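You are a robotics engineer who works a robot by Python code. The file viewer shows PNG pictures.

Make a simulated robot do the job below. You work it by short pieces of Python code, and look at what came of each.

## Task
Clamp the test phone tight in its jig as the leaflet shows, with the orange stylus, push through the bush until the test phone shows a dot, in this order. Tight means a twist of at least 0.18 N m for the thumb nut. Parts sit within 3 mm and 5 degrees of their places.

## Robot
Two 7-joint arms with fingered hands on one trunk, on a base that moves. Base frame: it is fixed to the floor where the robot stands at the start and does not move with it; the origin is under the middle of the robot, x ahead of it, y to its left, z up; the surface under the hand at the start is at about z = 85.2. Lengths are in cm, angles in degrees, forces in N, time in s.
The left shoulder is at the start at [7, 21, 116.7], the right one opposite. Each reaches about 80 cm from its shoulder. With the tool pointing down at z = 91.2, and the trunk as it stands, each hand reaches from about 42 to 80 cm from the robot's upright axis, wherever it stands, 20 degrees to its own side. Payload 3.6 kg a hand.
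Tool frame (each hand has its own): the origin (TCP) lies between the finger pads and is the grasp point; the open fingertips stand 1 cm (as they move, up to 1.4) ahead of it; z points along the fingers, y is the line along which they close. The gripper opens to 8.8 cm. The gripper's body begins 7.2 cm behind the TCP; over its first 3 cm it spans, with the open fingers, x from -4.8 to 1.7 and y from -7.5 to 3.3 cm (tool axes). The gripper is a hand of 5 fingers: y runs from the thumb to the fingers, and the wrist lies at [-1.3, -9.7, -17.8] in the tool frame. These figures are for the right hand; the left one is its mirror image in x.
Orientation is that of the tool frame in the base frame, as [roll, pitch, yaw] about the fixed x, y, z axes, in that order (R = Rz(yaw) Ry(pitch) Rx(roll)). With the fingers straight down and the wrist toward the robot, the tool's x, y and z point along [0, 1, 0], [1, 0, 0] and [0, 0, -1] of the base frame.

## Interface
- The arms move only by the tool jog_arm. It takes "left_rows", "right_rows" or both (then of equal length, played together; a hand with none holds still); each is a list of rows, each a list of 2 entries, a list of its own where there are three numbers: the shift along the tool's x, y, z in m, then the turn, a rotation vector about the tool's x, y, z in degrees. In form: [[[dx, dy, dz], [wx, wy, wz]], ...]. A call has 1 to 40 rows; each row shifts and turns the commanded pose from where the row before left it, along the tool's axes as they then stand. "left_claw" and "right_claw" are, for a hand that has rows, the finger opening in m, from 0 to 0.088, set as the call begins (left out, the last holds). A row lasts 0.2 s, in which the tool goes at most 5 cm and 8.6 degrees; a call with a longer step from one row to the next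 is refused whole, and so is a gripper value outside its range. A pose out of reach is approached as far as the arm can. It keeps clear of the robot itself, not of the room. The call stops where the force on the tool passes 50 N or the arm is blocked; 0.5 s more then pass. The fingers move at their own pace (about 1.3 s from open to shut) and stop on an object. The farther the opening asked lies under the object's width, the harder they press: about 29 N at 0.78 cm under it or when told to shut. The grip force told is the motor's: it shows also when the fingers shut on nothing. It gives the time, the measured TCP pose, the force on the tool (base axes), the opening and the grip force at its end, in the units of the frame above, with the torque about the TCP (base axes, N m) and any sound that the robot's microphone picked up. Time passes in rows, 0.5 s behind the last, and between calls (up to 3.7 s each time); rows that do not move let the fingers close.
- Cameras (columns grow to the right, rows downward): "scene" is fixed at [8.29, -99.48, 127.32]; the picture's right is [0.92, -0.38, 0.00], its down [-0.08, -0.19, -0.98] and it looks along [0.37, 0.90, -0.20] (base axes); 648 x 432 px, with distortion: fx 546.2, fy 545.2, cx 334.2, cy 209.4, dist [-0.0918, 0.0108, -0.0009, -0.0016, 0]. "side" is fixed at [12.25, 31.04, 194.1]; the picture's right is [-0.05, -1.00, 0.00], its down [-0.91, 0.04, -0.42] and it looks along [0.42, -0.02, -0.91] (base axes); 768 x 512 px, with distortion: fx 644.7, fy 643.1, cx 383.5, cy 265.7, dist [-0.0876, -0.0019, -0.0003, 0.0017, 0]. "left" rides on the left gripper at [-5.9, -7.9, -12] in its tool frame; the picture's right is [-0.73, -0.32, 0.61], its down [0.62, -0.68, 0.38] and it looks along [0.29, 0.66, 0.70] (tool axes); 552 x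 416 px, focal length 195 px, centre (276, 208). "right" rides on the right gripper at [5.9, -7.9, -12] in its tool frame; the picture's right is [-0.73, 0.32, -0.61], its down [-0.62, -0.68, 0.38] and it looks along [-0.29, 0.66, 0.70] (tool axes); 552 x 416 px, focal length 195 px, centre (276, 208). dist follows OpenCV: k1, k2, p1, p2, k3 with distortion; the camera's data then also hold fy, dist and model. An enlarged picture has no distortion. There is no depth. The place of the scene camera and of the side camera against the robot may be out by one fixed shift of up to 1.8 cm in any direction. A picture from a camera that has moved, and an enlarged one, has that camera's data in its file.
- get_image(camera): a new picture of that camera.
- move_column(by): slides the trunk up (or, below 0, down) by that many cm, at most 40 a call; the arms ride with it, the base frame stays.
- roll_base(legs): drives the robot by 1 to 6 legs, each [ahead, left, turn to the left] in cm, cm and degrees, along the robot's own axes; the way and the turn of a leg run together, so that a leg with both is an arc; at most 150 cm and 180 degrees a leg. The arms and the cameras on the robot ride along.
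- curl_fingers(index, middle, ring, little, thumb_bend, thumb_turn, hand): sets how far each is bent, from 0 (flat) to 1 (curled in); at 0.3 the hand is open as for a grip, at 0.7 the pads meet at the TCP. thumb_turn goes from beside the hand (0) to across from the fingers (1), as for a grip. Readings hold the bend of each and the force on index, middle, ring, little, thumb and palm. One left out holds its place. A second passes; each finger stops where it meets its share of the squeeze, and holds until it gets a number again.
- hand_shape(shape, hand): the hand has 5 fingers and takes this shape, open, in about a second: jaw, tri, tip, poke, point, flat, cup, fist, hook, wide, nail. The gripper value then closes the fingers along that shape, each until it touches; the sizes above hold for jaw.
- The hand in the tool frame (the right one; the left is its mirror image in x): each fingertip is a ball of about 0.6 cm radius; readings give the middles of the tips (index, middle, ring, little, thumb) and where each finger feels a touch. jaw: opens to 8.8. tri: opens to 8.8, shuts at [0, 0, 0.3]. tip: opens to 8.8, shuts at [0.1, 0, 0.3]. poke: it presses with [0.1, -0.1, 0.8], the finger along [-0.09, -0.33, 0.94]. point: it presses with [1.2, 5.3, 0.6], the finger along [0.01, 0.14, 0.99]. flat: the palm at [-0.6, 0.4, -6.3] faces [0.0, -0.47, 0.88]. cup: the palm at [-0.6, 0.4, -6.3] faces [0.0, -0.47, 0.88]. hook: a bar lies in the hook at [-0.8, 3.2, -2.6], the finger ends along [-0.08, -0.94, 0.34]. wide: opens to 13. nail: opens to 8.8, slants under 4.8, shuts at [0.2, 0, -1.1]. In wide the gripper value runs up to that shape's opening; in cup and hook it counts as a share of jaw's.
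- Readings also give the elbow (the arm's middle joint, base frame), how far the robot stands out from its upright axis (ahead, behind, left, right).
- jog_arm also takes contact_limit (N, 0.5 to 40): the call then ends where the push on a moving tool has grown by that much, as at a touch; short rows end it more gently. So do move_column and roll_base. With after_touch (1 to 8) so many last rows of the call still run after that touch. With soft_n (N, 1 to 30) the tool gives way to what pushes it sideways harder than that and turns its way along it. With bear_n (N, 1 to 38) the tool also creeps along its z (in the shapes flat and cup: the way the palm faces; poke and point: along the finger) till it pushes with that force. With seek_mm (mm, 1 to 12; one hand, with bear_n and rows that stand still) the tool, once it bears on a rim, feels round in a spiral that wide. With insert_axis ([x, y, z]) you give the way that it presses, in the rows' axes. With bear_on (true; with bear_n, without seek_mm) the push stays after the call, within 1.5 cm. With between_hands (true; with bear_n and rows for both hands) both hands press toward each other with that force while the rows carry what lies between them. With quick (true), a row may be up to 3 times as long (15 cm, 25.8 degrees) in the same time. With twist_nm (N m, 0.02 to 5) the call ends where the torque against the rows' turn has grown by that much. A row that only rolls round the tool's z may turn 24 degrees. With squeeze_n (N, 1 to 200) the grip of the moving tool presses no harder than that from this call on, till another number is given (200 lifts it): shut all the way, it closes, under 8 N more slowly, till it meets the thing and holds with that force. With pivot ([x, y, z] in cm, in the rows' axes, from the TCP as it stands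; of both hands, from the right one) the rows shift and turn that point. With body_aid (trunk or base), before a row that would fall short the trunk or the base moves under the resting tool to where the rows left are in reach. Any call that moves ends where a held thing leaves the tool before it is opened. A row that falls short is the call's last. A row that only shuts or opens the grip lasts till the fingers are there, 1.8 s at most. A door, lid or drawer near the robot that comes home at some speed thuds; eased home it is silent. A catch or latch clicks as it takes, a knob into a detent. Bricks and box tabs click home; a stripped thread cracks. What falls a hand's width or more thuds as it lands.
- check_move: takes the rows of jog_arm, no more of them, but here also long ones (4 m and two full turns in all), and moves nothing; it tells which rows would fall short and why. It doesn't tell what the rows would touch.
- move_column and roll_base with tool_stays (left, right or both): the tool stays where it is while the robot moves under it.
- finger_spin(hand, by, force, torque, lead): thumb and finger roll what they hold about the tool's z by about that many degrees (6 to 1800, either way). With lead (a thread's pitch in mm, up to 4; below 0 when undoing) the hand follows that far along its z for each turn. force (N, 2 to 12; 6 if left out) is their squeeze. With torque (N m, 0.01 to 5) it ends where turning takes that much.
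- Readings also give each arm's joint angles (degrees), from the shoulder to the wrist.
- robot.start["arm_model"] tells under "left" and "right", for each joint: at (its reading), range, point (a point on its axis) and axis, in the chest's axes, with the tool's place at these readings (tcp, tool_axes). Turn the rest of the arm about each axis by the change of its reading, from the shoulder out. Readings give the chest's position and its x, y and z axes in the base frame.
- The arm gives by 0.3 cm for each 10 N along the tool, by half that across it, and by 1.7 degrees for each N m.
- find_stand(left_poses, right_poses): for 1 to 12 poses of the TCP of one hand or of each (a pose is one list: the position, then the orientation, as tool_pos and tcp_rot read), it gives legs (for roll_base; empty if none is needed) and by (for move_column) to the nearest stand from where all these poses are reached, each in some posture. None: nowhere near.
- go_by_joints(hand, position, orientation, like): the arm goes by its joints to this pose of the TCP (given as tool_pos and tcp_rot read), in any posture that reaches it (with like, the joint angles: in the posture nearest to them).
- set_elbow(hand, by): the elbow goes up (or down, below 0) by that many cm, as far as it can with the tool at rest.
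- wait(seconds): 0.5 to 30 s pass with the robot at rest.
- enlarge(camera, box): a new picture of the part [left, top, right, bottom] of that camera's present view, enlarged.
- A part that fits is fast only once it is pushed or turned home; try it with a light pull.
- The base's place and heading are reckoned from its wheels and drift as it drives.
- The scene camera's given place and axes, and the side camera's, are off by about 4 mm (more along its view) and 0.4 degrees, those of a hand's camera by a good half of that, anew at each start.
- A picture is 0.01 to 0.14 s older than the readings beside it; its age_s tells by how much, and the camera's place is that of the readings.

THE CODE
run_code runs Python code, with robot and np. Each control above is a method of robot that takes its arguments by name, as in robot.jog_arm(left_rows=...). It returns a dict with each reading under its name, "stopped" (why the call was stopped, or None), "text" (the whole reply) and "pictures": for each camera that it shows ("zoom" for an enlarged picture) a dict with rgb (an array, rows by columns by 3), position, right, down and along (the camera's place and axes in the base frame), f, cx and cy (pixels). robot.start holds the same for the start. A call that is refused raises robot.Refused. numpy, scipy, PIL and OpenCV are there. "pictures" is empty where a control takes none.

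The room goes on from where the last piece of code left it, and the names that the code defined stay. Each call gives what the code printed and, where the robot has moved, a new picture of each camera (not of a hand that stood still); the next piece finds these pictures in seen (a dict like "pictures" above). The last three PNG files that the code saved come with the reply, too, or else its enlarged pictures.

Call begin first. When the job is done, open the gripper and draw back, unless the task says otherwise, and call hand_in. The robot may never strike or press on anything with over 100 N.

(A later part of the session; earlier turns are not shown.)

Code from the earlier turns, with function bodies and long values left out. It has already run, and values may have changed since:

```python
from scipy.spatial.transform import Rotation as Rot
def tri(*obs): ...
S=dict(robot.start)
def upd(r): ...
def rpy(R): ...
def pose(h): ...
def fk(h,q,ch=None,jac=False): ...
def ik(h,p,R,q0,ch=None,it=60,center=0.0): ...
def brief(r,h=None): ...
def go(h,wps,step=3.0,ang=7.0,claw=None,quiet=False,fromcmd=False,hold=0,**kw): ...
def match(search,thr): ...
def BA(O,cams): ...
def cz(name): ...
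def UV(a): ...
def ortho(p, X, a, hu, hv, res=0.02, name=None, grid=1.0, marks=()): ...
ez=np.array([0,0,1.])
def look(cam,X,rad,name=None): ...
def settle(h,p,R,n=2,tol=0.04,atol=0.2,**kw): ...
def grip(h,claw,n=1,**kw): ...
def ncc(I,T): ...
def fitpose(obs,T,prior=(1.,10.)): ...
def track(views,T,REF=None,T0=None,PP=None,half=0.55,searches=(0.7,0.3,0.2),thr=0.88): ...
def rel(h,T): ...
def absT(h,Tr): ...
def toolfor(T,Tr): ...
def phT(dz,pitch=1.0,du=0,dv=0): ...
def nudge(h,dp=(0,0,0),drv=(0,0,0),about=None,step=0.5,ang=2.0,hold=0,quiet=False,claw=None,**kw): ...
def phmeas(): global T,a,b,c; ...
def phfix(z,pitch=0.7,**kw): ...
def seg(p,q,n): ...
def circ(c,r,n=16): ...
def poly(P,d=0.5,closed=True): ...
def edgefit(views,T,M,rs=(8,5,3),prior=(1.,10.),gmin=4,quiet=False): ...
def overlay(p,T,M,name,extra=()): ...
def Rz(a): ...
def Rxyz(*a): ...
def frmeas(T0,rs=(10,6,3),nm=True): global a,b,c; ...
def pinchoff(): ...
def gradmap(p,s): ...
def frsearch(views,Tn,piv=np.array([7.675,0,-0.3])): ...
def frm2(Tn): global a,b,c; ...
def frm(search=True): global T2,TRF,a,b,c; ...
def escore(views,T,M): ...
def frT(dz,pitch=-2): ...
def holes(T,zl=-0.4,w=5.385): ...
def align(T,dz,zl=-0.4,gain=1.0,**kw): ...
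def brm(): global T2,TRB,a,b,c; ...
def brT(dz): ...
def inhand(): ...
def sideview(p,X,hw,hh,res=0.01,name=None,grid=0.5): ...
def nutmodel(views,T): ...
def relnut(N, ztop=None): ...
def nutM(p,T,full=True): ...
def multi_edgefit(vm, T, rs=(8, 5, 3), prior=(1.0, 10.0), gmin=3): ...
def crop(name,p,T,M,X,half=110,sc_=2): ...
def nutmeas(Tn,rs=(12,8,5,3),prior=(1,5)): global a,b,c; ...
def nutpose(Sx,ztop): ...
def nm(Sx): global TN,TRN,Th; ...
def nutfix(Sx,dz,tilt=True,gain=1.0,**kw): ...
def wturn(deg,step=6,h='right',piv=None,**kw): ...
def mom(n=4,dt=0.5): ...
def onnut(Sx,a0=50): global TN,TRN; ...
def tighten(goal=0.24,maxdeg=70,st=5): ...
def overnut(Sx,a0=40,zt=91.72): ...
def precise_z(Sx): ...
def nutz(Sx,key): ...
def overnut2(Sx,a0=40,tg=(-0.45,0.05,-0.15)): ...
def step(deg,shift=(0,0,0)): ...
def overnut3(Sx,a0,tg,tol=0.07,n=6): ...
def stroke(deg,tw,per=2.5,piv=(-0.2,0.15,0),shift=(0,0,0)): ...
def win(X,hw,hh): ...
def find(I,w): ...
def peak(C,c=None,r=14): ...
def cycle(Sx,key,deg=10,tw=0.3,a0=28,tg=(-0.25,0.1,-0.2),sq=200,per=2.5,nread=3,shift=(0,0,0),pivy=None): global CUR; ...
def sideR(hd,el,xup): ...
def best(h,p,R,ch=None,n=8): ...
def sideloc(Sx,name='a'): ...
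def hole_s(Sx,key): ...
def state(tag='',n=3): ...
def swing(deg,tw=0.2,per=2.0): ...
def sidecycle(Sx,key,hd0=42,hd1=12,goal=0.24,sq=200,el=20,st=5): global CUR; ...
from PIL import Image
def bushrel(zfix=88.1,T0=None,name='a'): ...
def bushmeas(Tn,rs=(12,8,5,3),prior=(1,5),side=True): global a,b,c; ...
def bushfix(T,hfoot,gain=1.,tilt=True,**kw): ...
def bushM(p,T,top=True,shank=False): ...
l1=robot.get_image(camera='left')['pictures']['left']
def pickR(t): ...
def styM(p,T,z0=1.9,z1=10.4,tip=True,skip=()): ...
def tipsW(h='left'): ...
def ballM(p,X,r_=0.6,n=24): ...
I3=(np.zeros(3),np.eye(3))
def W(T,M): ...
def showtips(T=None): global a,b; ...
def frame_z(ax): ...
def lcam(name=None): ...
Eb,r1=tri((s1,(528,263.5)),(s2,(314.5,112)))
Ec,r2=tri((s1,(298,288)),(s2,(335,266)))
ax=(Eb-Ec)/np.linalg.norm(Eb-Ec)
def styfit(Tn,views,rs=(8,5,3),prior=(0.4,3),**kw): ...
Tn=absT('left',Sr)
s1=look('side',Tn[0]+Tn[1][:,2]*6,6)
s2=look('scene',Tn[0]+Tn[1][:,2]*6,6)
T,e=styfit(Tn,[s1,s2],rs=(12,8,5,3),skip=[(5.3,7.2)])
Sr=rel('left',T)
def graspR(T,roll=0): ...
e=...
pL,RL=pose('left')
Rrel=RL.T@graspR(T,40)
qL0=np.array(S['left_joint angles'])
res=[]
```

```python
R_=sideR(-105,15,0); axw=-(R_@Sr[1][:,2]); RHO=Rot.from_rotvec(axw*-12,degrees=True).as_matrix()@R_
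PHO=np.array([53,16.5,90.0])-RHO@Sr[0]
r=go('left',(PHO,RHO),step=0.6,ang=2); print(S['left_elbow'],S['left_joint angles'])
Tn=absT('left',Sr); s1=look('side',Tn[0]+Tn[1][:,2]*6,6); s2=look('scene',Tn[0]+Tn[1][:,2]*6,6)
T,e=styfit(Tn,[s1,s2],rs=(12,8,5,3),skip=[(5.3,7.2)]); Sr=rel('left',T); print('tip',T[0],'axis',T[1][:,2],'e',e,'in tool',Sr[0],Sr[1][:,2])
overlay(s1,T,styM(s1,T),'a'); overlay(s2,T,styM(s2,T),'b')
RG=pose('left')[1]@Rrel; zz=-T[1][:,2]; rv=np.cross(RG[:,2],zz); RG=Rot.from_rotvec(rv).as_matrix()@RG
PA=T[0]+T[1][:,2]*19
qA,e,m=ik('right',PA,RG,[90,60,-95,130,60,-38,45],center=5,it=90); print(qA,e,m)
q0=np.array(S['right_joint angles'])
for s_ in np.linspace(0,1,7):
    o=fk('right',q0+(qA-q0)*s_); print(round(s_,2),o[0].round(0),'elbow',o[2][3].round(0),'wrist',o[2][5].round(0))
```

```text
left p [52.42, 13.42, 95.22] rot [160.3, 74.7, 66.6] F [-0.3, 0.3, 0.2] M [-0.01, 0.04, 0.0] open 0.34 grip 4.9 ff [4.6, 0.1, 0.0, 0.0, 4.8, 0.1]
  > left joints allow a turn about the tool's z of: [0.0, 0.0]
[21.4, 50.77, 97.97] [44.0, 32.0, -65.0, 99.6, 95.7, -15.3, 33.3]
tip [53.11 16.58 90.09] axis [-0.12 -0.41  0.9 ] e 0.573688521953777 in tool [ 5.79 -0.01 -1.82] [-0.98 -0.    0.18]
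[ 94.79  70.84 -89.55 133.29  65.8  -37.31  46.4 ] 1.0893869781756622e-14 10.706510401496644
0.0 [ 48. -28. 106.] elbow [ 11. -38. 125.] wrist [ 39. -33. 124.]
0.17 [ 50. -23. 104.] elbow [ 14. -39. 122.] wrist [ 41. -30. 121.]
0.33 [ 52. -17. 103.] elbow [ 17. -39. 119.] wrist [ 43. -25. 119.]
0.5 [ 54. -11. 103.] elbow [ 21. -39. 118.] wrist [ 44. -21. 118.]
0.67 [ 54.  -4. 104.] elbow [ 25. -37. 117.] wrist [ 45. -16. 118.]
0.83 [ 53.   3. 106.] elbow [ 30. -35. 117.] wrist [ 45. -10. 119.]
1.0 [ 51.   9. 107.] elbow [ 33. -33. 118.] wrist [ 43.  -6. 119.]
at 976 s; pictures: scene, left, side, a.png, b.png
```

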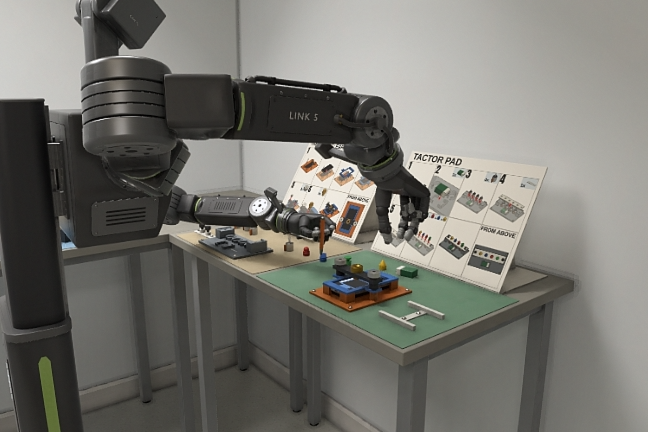

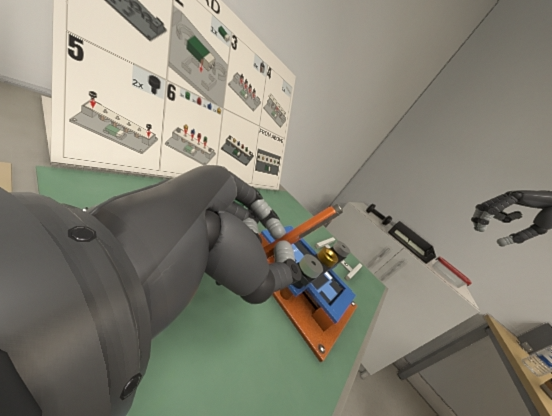

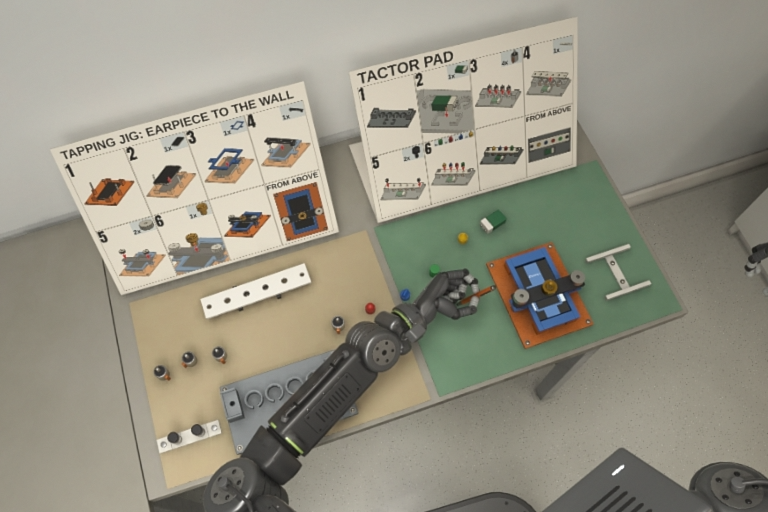

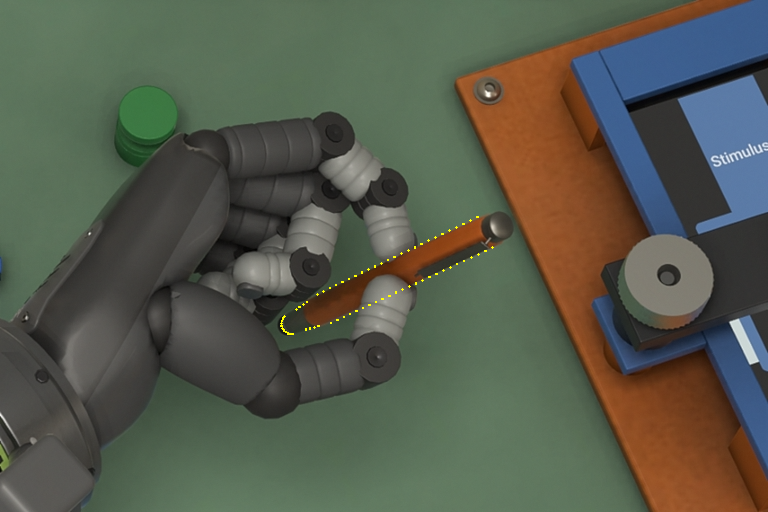

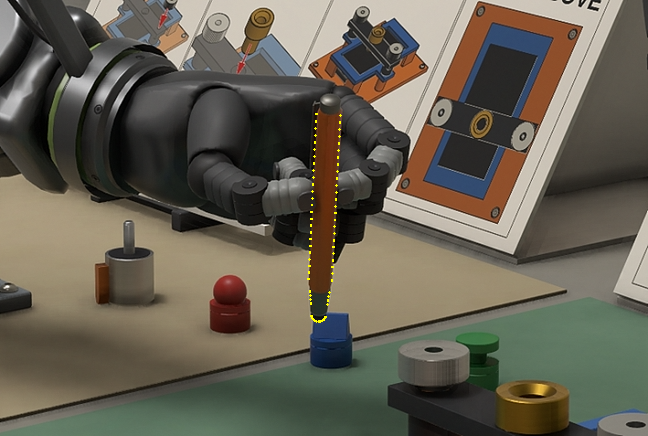

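```python
PB=np.array([53,-3,108.]); qB,e,m=ik('right',PB,RG,qA,center=3,it=90); print(qB,e,m)
r=upd(robot.go_by_joints(hand='right',position=PB.tolist(),orientation=[float(v) for v in rpy(RG)],like=[float(v) for v in qB])); brief(r,'right')
r=go('right',[(PA,RG),(T[0]+T[1][:,2]*15,RG)],step=1.0,contact_limit=3); print(S['right_joint angles'],S['left_finger forces'])
Tn=absT('left',Sr); Xc=Tn[0]+Tn[1][:,2]*9
a=look('right',Xc,5); s1=look('side',Xc,6); s2=look('scene',Xc,6)
overlay(a,Tn,styM(a,Tn),'a');overlay(s1,Tn,styM(s1,Tn),'b'); overlay(s2,Tn,styM(s2,Tn),'c')
```

```text
[ 96.31  89.19 -89.47 126.03 102.94 -35.63   2.67] 2.6795819391453628e-14 17.96831635803379
right p [53.07, -3.01, 108.06] rot [157.4, -11.1, 139.1] F [-0.2, -0.3, 0.2] M [0.01, 0.0, 0.01] open 2.35 grip 0.2 ff [0.0, 0.1, 0.1, 0.1, 0.0, 0.0]
right p [51.15, 10.41, 103.65] rot [156.9, -11.5, 139.7] F [0.0, -1.3, 0.0] M [0.03, 0.01, 0.01] open 2.35 grip 0.1 ff [0.0, 0.0, 0.0, 0.1, 0.0, 0.0]
  > right joints allow a turn about the tool's z of: [170.0, -180.0]
[68.4, 66.8, -68.3, 132.7, 57.2, -41.2, 45.1] [4.5, 0.1, 0.1, 0.0, 4.6, 0.0]
at 984 s; pictures: scene, right, side, a.png, b.png, c.png
```

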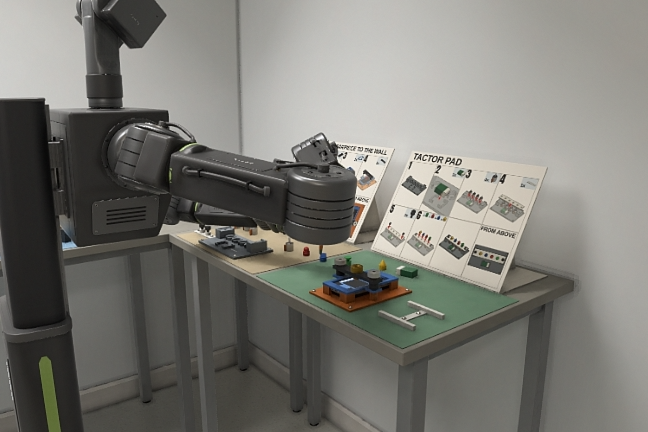

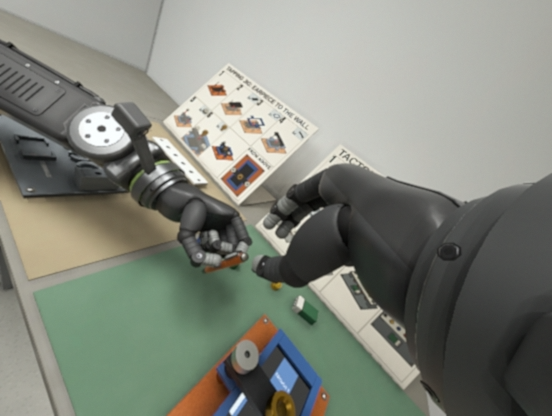

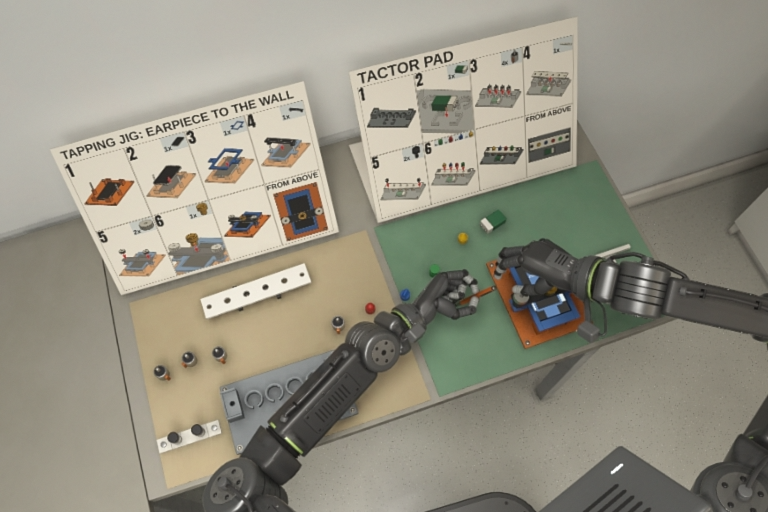

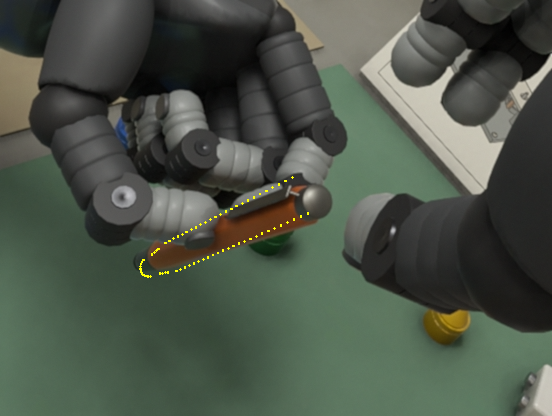

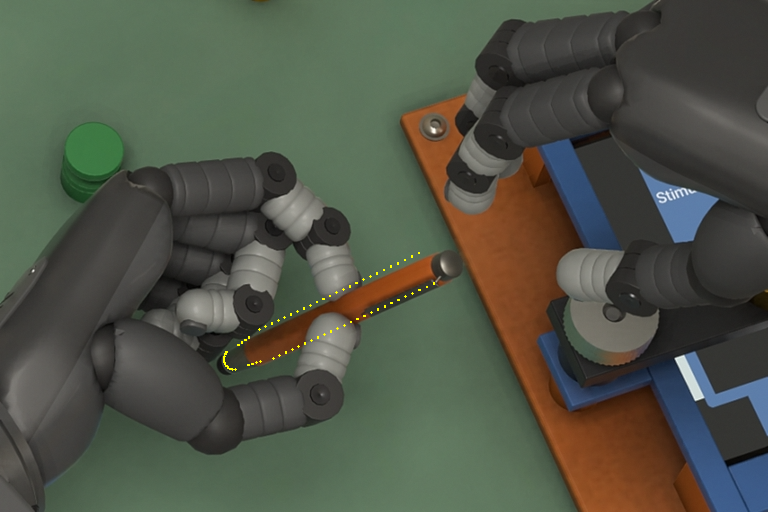

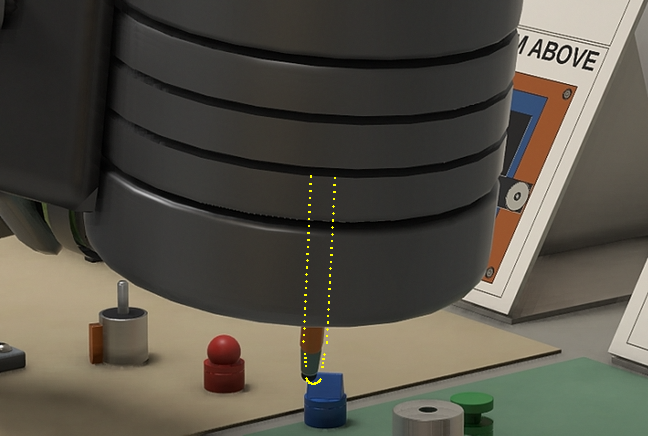

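```python
def styM2(p,T,rng=((1.9,5.0),(7.2,10.4)),tip=True,cap=True,sides=(-1,1)):
    M=[]
    for lo,hi in rng:
        vd=T[1].T@(T[0]+T[1][:,2]*(lo+hi)/2-p['position']); vh=vd*[1,1,0]; vh/=np.linalg.norm(vh); s_=np.array([-vh[1],vh[0],0])
        for k in sides: M+=seg(k*s_*0.44+ez*lo,k*s_*0.44+ez*hi,int((hi-lo)*4))
    for on,c_,r_,sg in((tip,0.3,0.3,-1),(cap,10.78,0.41,1)):
        if not on: continue
        vd=T[1].T@(T[0]+T[1][:,2]*c_-p['position']); v=vd/np.linalg.norm(vd); s_=np.cross(ez,v); s_/=np.linalg.norm(s_); u_=np.cross(s_,v); u_*=sg*np.sign(u_[2])
        for t_ in np.radians(np.arange(-70,71,10)): M.append((ez*c_+r_*(u_*np.cos(t_)+s_*np.sin(t_)),-u_*np.sin(t_)+s_*np.cos(t_)))
    return M
def homeas(Tn,rs=(12,8,5,3),cap=True,rng=((1.9,5.0),(7.2,10.4))):
    global a,s1,s2,l1
    Xc=Tn[0]+Tn[1][:,2]*7.5
    a=look('right',Xc,5); s1=look('side',Xc,6); l1=lcam()
    vm=[(a,styM2(a,Tn,rng=rng,cap=cap)),(s1,styM2(s1,Tn,rng=rng,cap=cap))]
    T,e=multi_edgefit(vm,Tn,rs=rs,prior=(0.3,1.5))
    tp=np.array(S['right_fingertips'])[[0,1,4]]@pose('right')[1].T+pose('right')[0]
    ims=[]
    for p_,M in vm:
        MM=W(T,M)+sum([ballM(p_,x) for x in tp],[]); ims.append(np.array(crop('',p_,I3,MM,T[0]+T[1][:,2]*8,170,2)))
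    Image.fromarray(np.hstack(ims)).save('a.png'); Image.fromarray(l1['rgb']).save('b.png')
    o=rel('right',(T[0]+T[1][:,2]*10,T[1])); print('d=10 point in right tool',o[0],'axis',o[1][:,2]*57.3,'e',round(e,2),'| in left',rel('left',T)[0],rel('left',T)[1][:,2])
    return T,o[0]
T,o=homeas(absT('left',Sr))
```

```text
d=10 point in right tool [-0.31 -0.02  5.13] axis [ -1.68  -1.23 -57.26] e 0.83 | in left [ 5.7  -0.18 -2.01] [-0.98  0.01  0.22]
at 984 s; pictures: a.png, b.png
```

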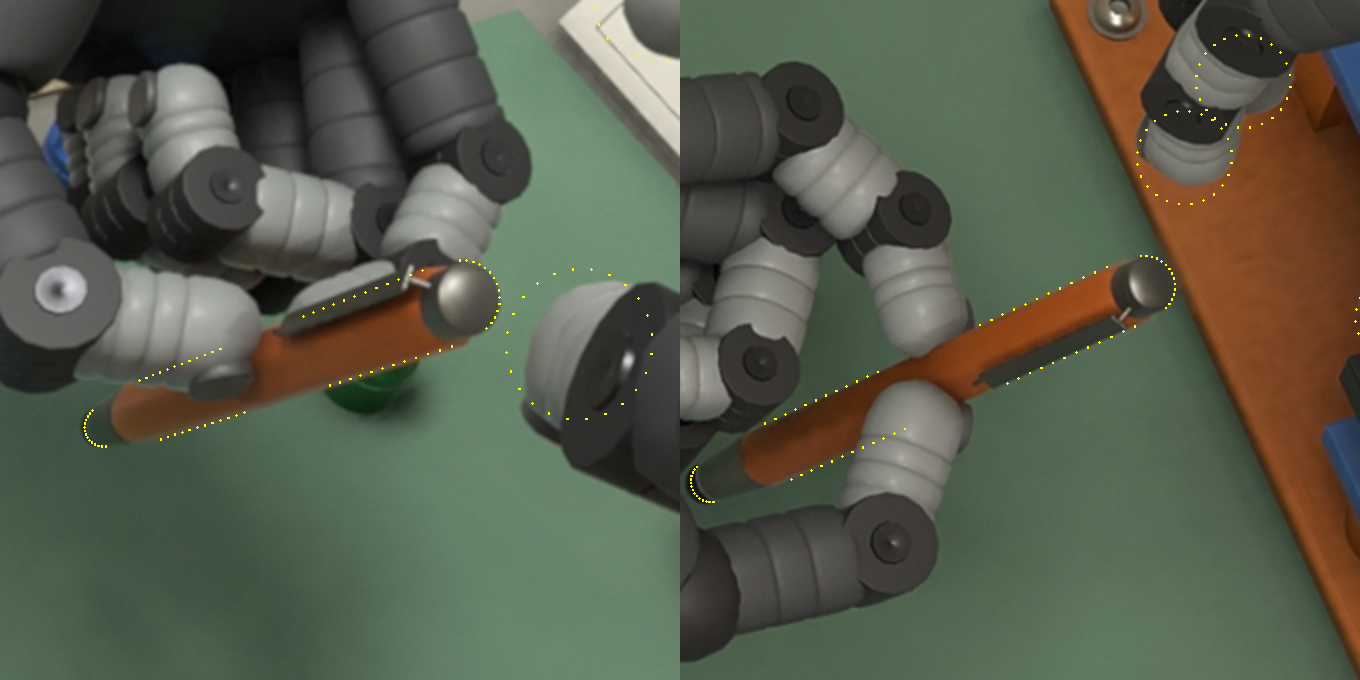

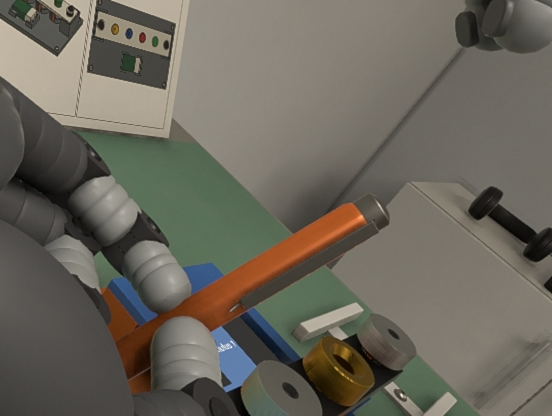

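```python
def hostep(o,ztar,gain=1.0):
    R0=pose('right')[1]; d=(o-np.array([0,0.12,ztar]))*[gain,gain,1]
    return nudge('right',R0@d,step=0.4,quiet=True,contact_limit=3)
r=hostep(o,2.4); T,o=homeas(absT('left',rel('left',T)))
r=hostep(o,0.35,0.7); T,o=homeas(T,rs=(10,6,4,3))
print(S['left_finger forces'],S['right_finger forces'])
```

```text
d=10 point in right tool [-0.06 -0.01  2.34] axis [ -1.85  -1.24 -57.26] e 0.48 | in left [ 5.76 -0.11 -1.9 ] [-0.98  0.01  0.22]
d=10 point in right tool [0.04 0.01 0.36] axis [ -1.91  -1.33 -57.25] e 0.52 | in left [ 5.77 -0.18 -2.03] [-0.97  0.01  0.22]
[4.5, 0.0, 0.1, 0.1, 4.6, 0.0] [0.0, 0.0, 0.1, 0.1, 0.0, 0.0]
at 988 s; pictures: scene, right, side, a.png, b.png
```

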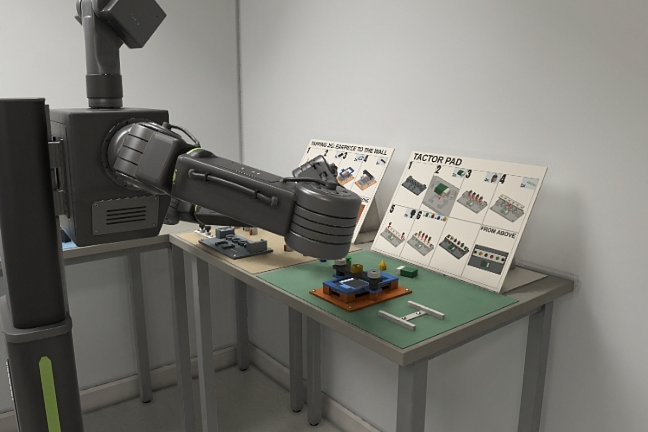

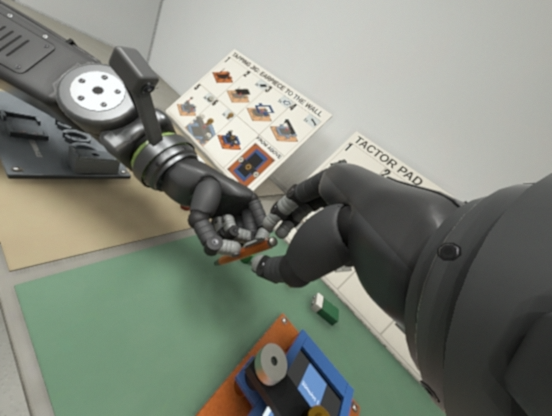

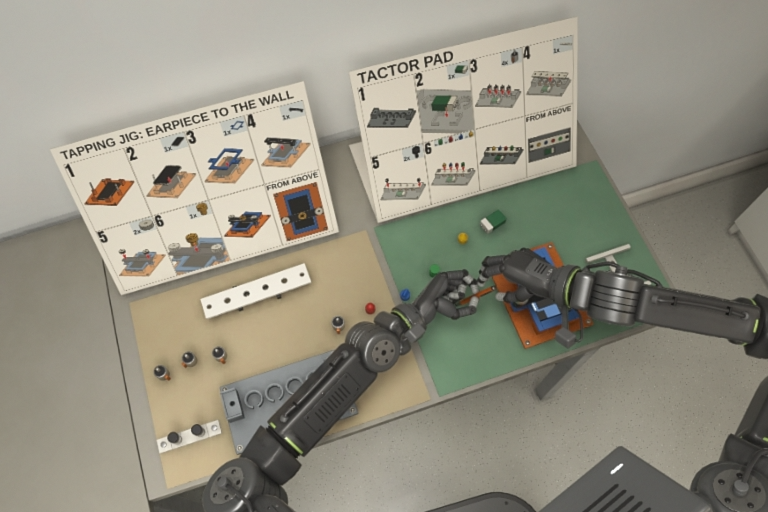

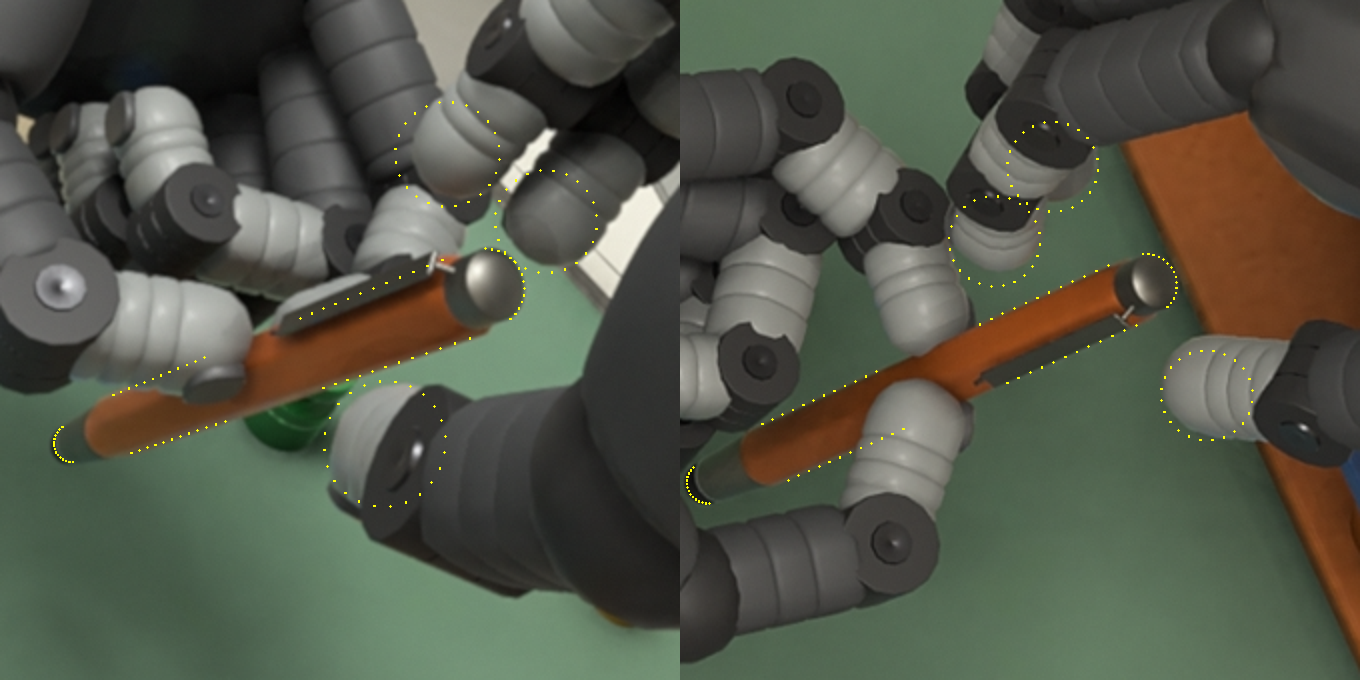

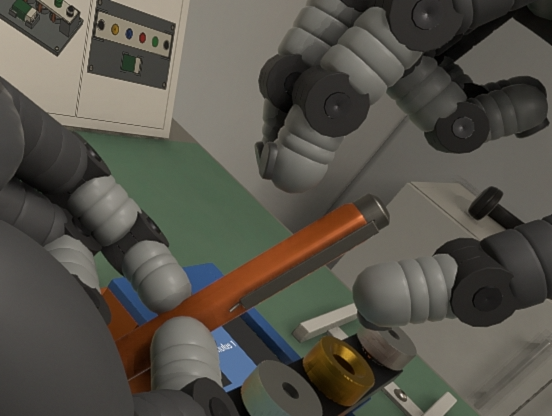

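```python
for i in range(3):
    r=hostep(o,-0.05,0.6); T,o=homeas(T,rs=(10,6,4,3))
    if abs(o[0])<0.13 and abs(o[1]-0.1)<0.16 and abs(o[2]+0.05)<0.2: break
r=grip('right',1.3,n=4,squeeze_n=4)
r=grip('right',0,n=8,squeeze_n=4); print(S.get('right_touch'),S['left_finger forces'])
T,o=homeas(T,rs=(10,6,4,3),cap=False,rng=((1.9,5.0),(7.0,8.6)))
```

```text
d=10 point in right tool [-0.06  0.1  -0.1 ] axis [ -2.1   -1.26 -57.25] e 0.55 | in left [ 5.73 -0.2  -2.04] [-0.97  0.01  0.23]
right p [51.88, 12.37, 98.79] rot [156.9, -11.4, 139.7] F [1.4, -0.5, -0.7] M [-0.02, 0.0, 0.0] open 1.24 grip 0.1 ff [0.0, 0.0, 0.0, 0.0, 0.1, 0.0]
  > right joints allow a turn about the tool's z of: [160.0, -20.0]
[[0.72, 1.19, 0.27], [-0.69, 1.35, 0.42], [-2.11, -0.62, -4.71], [-3.0, -0.72, -5.2], [0.0, -1.33, 0.31]]
right p [51.88, 12.37, 98.79] rot [156.9, -11.4, 139.7] F [0.1, -0.2, 0.0] M [0.03, -0.04, 0.01] open 0.14 grip 3.9 ff [3.2, 2.3, 0.0, 0.1, 3.8, 0.0]
  > right joints allow a turn about the tool's z of: [160.0, -20.0]
[[0.75, 0.88, 0.37], [-0.68, 0.6, 0.35], [-2.1, -0.48, -5.23], [-3.14, -0.55, -5.67], [0.03, -0.69, 0.34]]
[[0.46, 0.4, 0.3], [-0.33, 0.49, 0.31], None, None, [0.07, -0.26, 0.27]] [4.9, 0.0, 0.1, 0.1, 5.0, 0.0]
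d=10 point in right tool [-0.01  0.25  0.58] axis [ -0.22  -0.1  -57.3 ] e 1.13 | in left [ 6.45 -0.01 -1.95] [-0.98  0.    0.19]
at 993 s; pictures: scene, right, side, a.png, b.png
```

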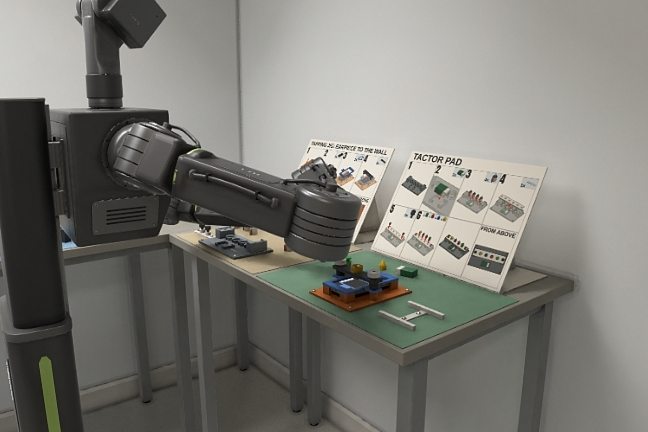

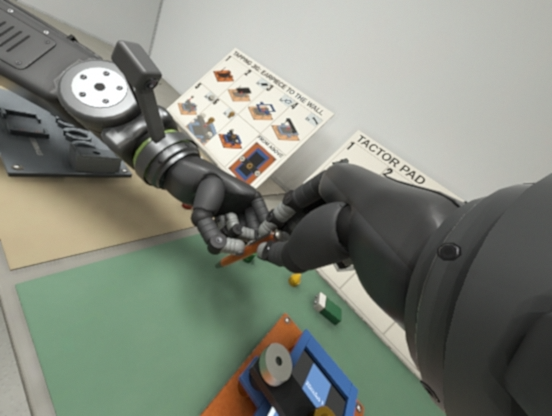

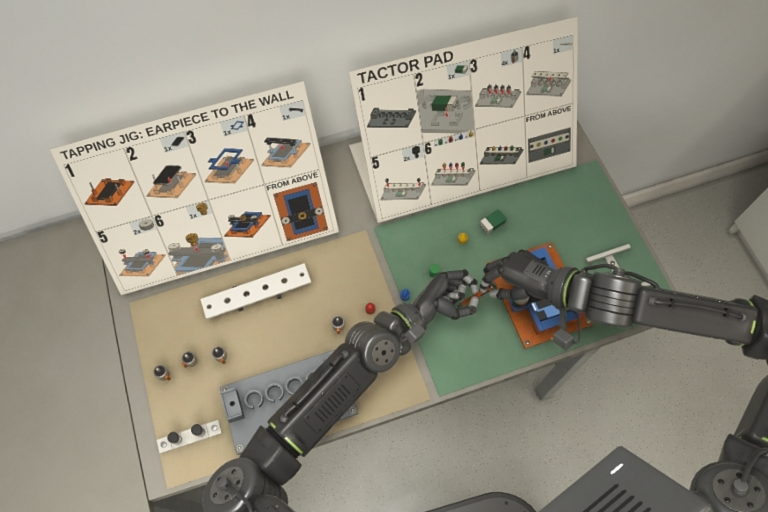

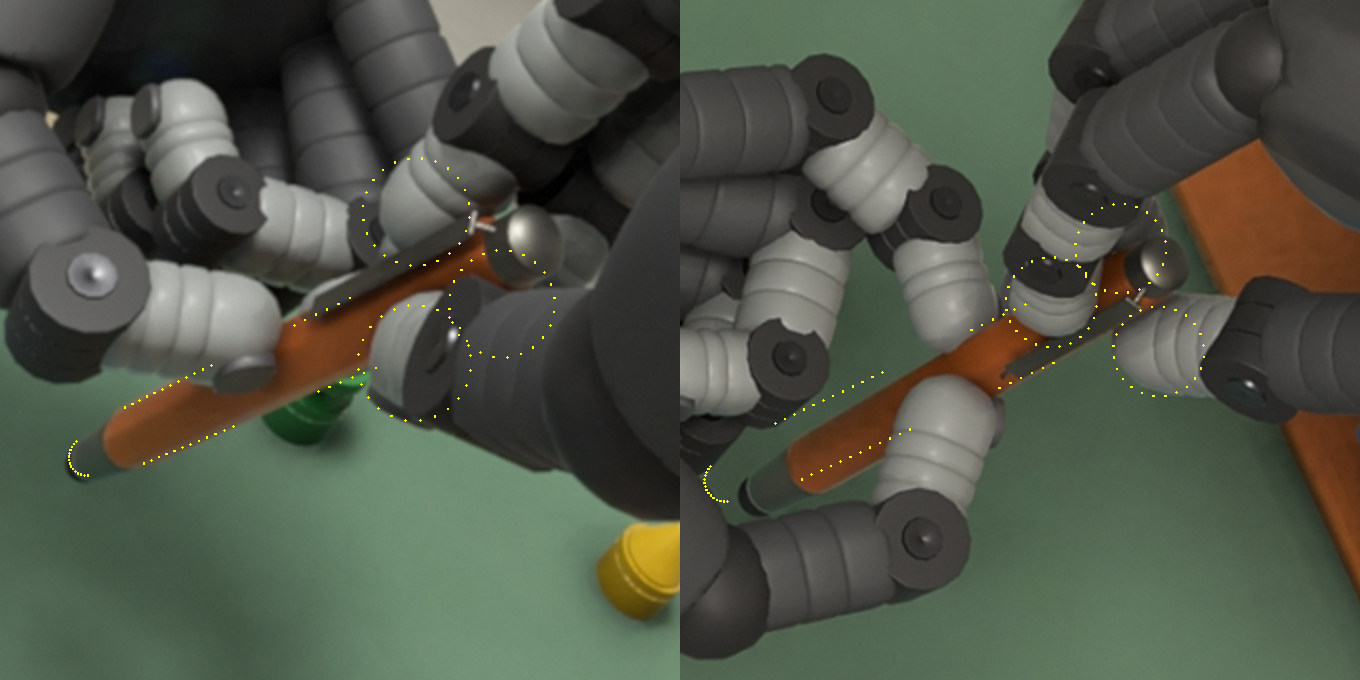

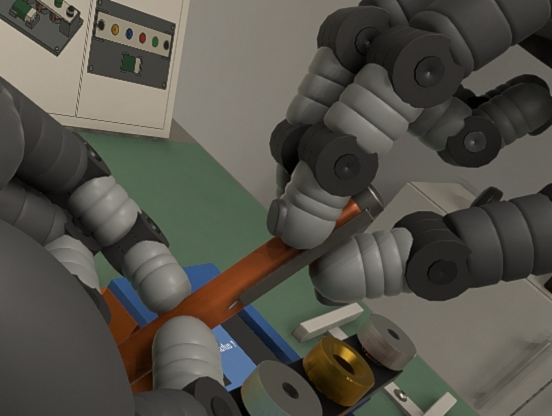

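```python
r=grip('right',0,n=6,squeeze_n=9); print(S.get('right_touch'),S['left_finger forces'])
ff=S['right_finger forces']
if min(ff[0],ff[1])>2 and ff[4]>3.5:
    r=grip('left',2.6,n=6); print(S['right_finger forces'],S.get('right_touch'))
Xc=T[0]+T[1][:,2]*7
a=look('right',Xc,5,'a'); s1=look('side',Xc,6,'b'); l1=lcam('c')
```

```text
right p [51.88, 12.37, 98.79] rot [156.9, -11.4, 139.7] F [0.7, -0.6, -0.5] M [0.01, 0.01, -0.01] open 0.13 grip 6.3 ff [5.0, 2.4, 0.1, 0.1, 5.0, 0.1]
  > right joints allow a turn about the tool's z of: [160.0, -20.0]
[[0.75, 0.88, 0.37], [-0.76, 0.38, 0.31], [-2.13, -0.34, -5.58], [-3.14, -0.5, -5.93], [0.01, -0.55, 0.2]]
[[0.46, 0.45, 0.35], [-0.4, 0.34, 0.29], None, None, [-0.16, -0.17, 0.22]] [5.2, 0.0, 0.1, 0.0, 4.8, 0.0]
left p [52.48, 13.52, 95.1] rot [159.9, 74.7, 66.3] F [-0.4, -0.3, 0.1] M [0.0, -0.02, 0.04] open 2.47 grip 0.1 ff [0.1, 0.0, 0.0, 0.0, 0.0, 0.0]
  > left joints allow a turn about the tool's z of: [0.0, 0.0]
[[-0.18, 1.91, -0.97], [0.64, -0.36, -3.94], [2.12, -0.57, -4.7], [3.09, -0.74, -5.2], [-0.21, -1.86, -1.2]]
[5.4, 2.9, 0.0, 0.0, 4.7, 0.1] [[0.35, 0.47, 0.3], [-0.45, 0.35, 0.3], None, None, [-0.04, -0.08, 0.33]]
at 997 s; pictures: scene, left, side, a.png, b.png, c.png
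```

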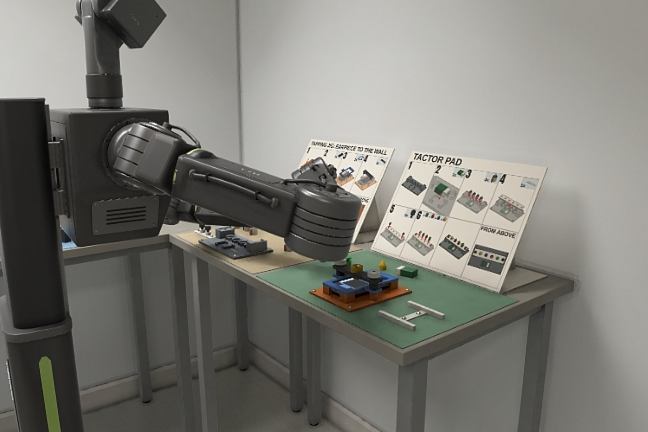

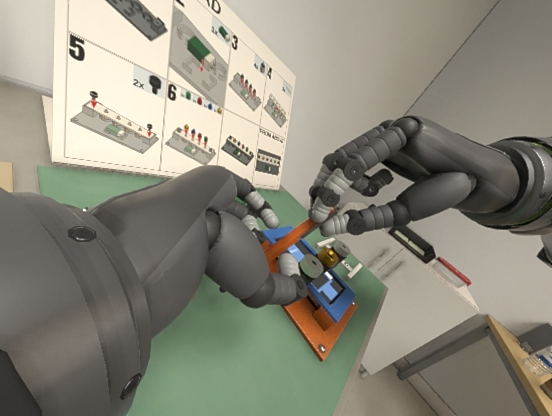

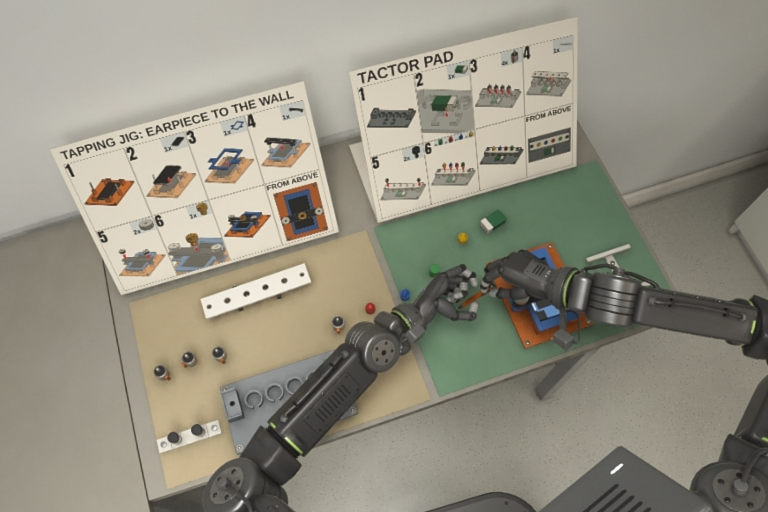

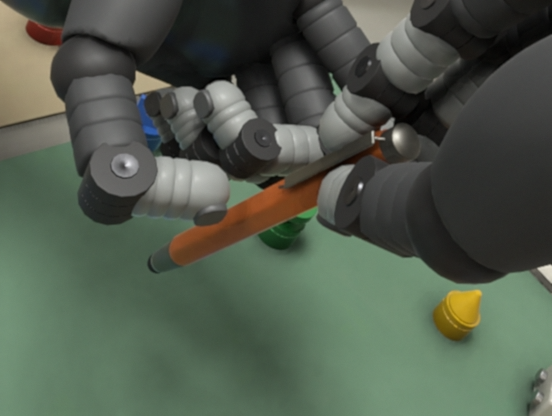

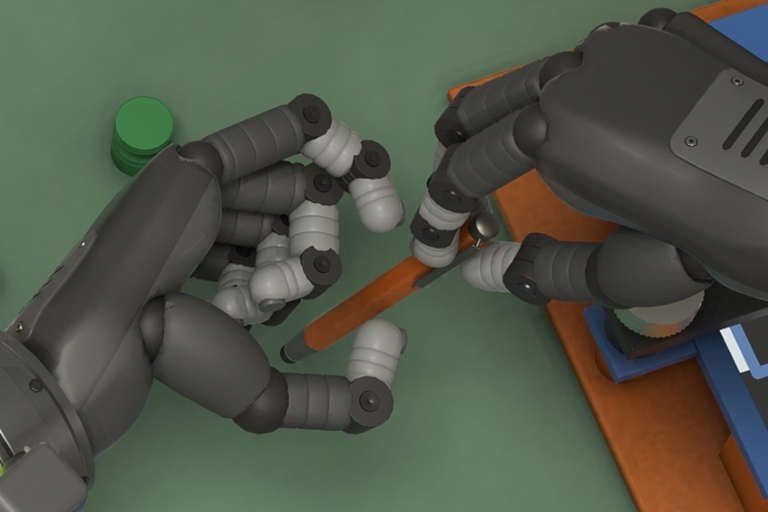

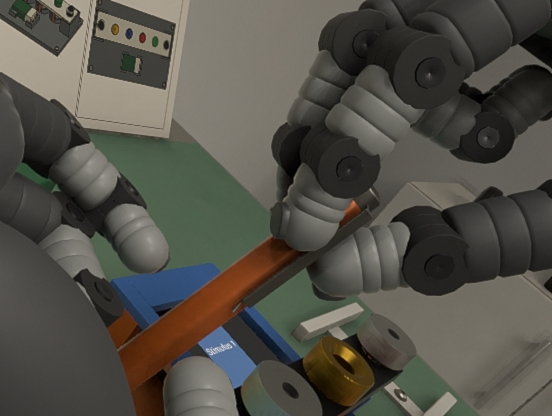

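```python
pL,RL=pose('left'); HOL=(pL.copy(),RL.copy()); HOR=pose('right')
r=go('left',[(pL-RL[:,2]*4,RL),(pL-RL[:,2]*8+[-3,2,5],RL)],step=0.7,contact_limit=3); print(S['left_elbow'],S['right_finger forces'])
Xc=T[0]+T[1][:,2]*5
a=look('right',Xc,6,'a'); s1=look('side',Xc,6,'b'); s2=look('scene',Xc,6,'c')
```

```text
left p [49.81, 23.17, 102.38] rot [159.9, 74.7, 66.3] F [0.5, 0.0, -0.9] M [-0.01, 0.03, 0.02] open 2.47 grip 0.1 ff [0.1, 0.1, 0.0, 0.1, 0.0, 0.0]
  > left joints allow a turn about the tool's z of: [90.0, -130.0]
[16.54, 57.3, 102.18] [6.2, 5.0, 0.0, 0.0, 4.6, 0.0]
at 1003 s; pictures: scene, left, side, a.png, b.png, c.png
```

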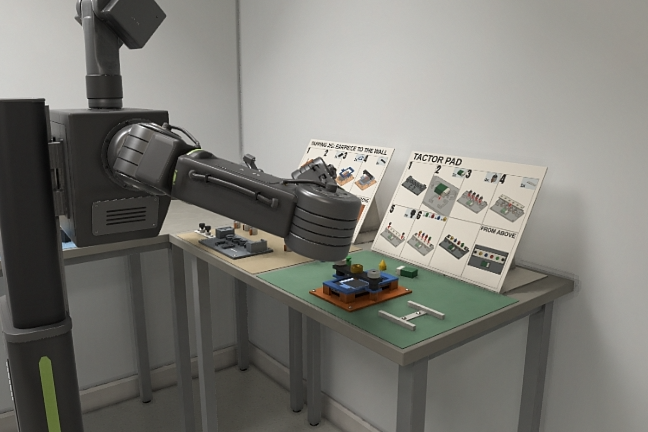

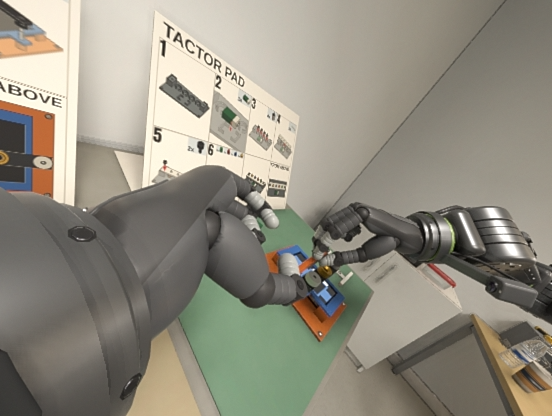

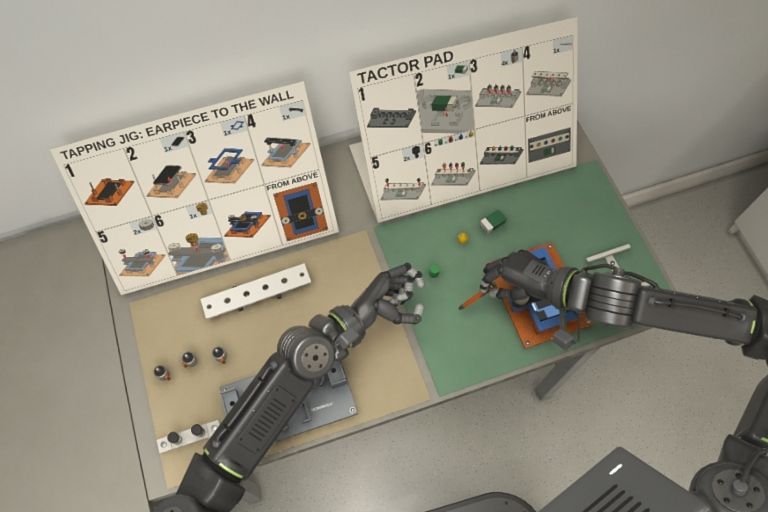

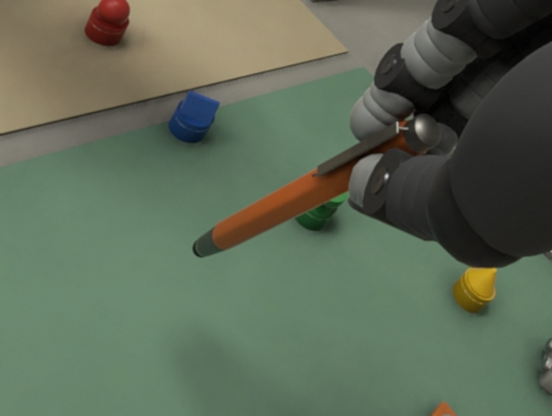

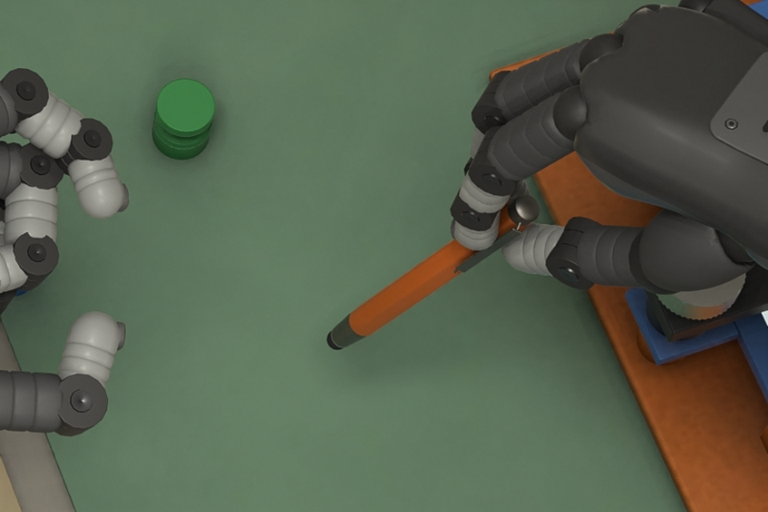

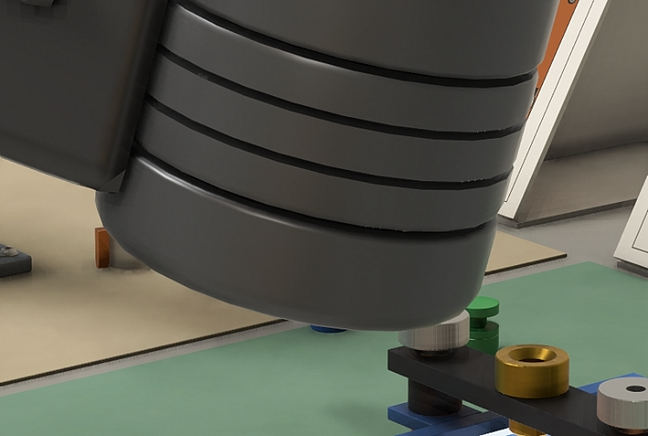

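```python
def rstat(): print(S['time'],S['right_opening'],S['right_gripper_force'],S['right_finger forces'],np.array(S['right_fingertips'])[[0,1,4]].ravel(),S['right_bend'],S.get('right_touch'))
rstat()
Ec,r1=tri((s1,(355,326)),(a,(216,239))); Eb,r2=tri((s1,(523,211)),(a,(421,133))); print(Ec,r1,Eb,r2,np.linalg.norm(Eb-Ec))
ax=(Eb-Ec)/np.linalg.norm(Eb-Ec); Tn=(Ec-ax*1.6,frame_z(ax))
T,e=multi_edgefit([(p_,styM2(p_,Tn,rng=((1.9,7.0),),cap=False)) for p_ in(a,s1)],Tn,rs=(8,5,3),prior=(0.2,1.5)); SR_=rel('right',T); print(SR_[0],SR_[1][:,2]*57.3,e)
def rcam():
    return robot.enlarge(camera='right',box=[195,190,325,288])['pictures']['zoom']
R0_=rcam()
for i in range(2):
    r=upd(robot.wait(seconds=2)); rstat()
R1_=rcam(); Image.fromarray(np.hstack([R0_['rgb'],R1_['rgb']])).save('a.png')
```

```text
1003.0 0.19 6.1 [6.2, 5.0, 0.0, 0.0, 4.6, 0.0] [ 0.75  0.69  0.28 -0.74  0.47  0.28  0.01 -0.55  0.2 ] [0.69, 0.7, 1.0, 1.0, 0.69, 1.0] [[0.39, 0.49, 0.31], [-0.29, 0.38, 0.31], None, None, [-0.02, -0.15, 0.14]]
[52.38 15.84 91.04] [0.03 0.03] [52.09 12.33 99.88] [0.03 0.03] 9.517883695806368
[ 0.31 -0.52  9.85] [ -1.66   5.37 -57.02] 0.48034985197330426
1005.0 0.19 6.4 [6.2, 4.9, 0.0, 0.0, 4.6, 0.1] [ 0.75  0.69  0.28 -0.74  0.47  0.28  0.01 -0.55  0.2 ] [0.69, 0.7, 1.0, 1.0, 0.69, 1.0] [[0.39, 0.44, 0.31], [-0.29, 0.36, 0.33], None, None, [-0.15, -0.18, 0.22]]
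1007.0 0.19 7.0 [6.1, 5.0, 0.0, 0.0, 4.6, 0.1] [ 0.75  0.69  0.28 -0.74  0.47  0.28  0.01 -0.55  0.2 ] [0.69, 0.7, 1.0, 1.0, 0.69, 1.0] [[0.49, 0.52, 0.26], [-0.33, 0.47, 0.33], None, None, [-0.09, -0.21, 0.21]]
at 1007 s; pictures: scene, side, a.png
```

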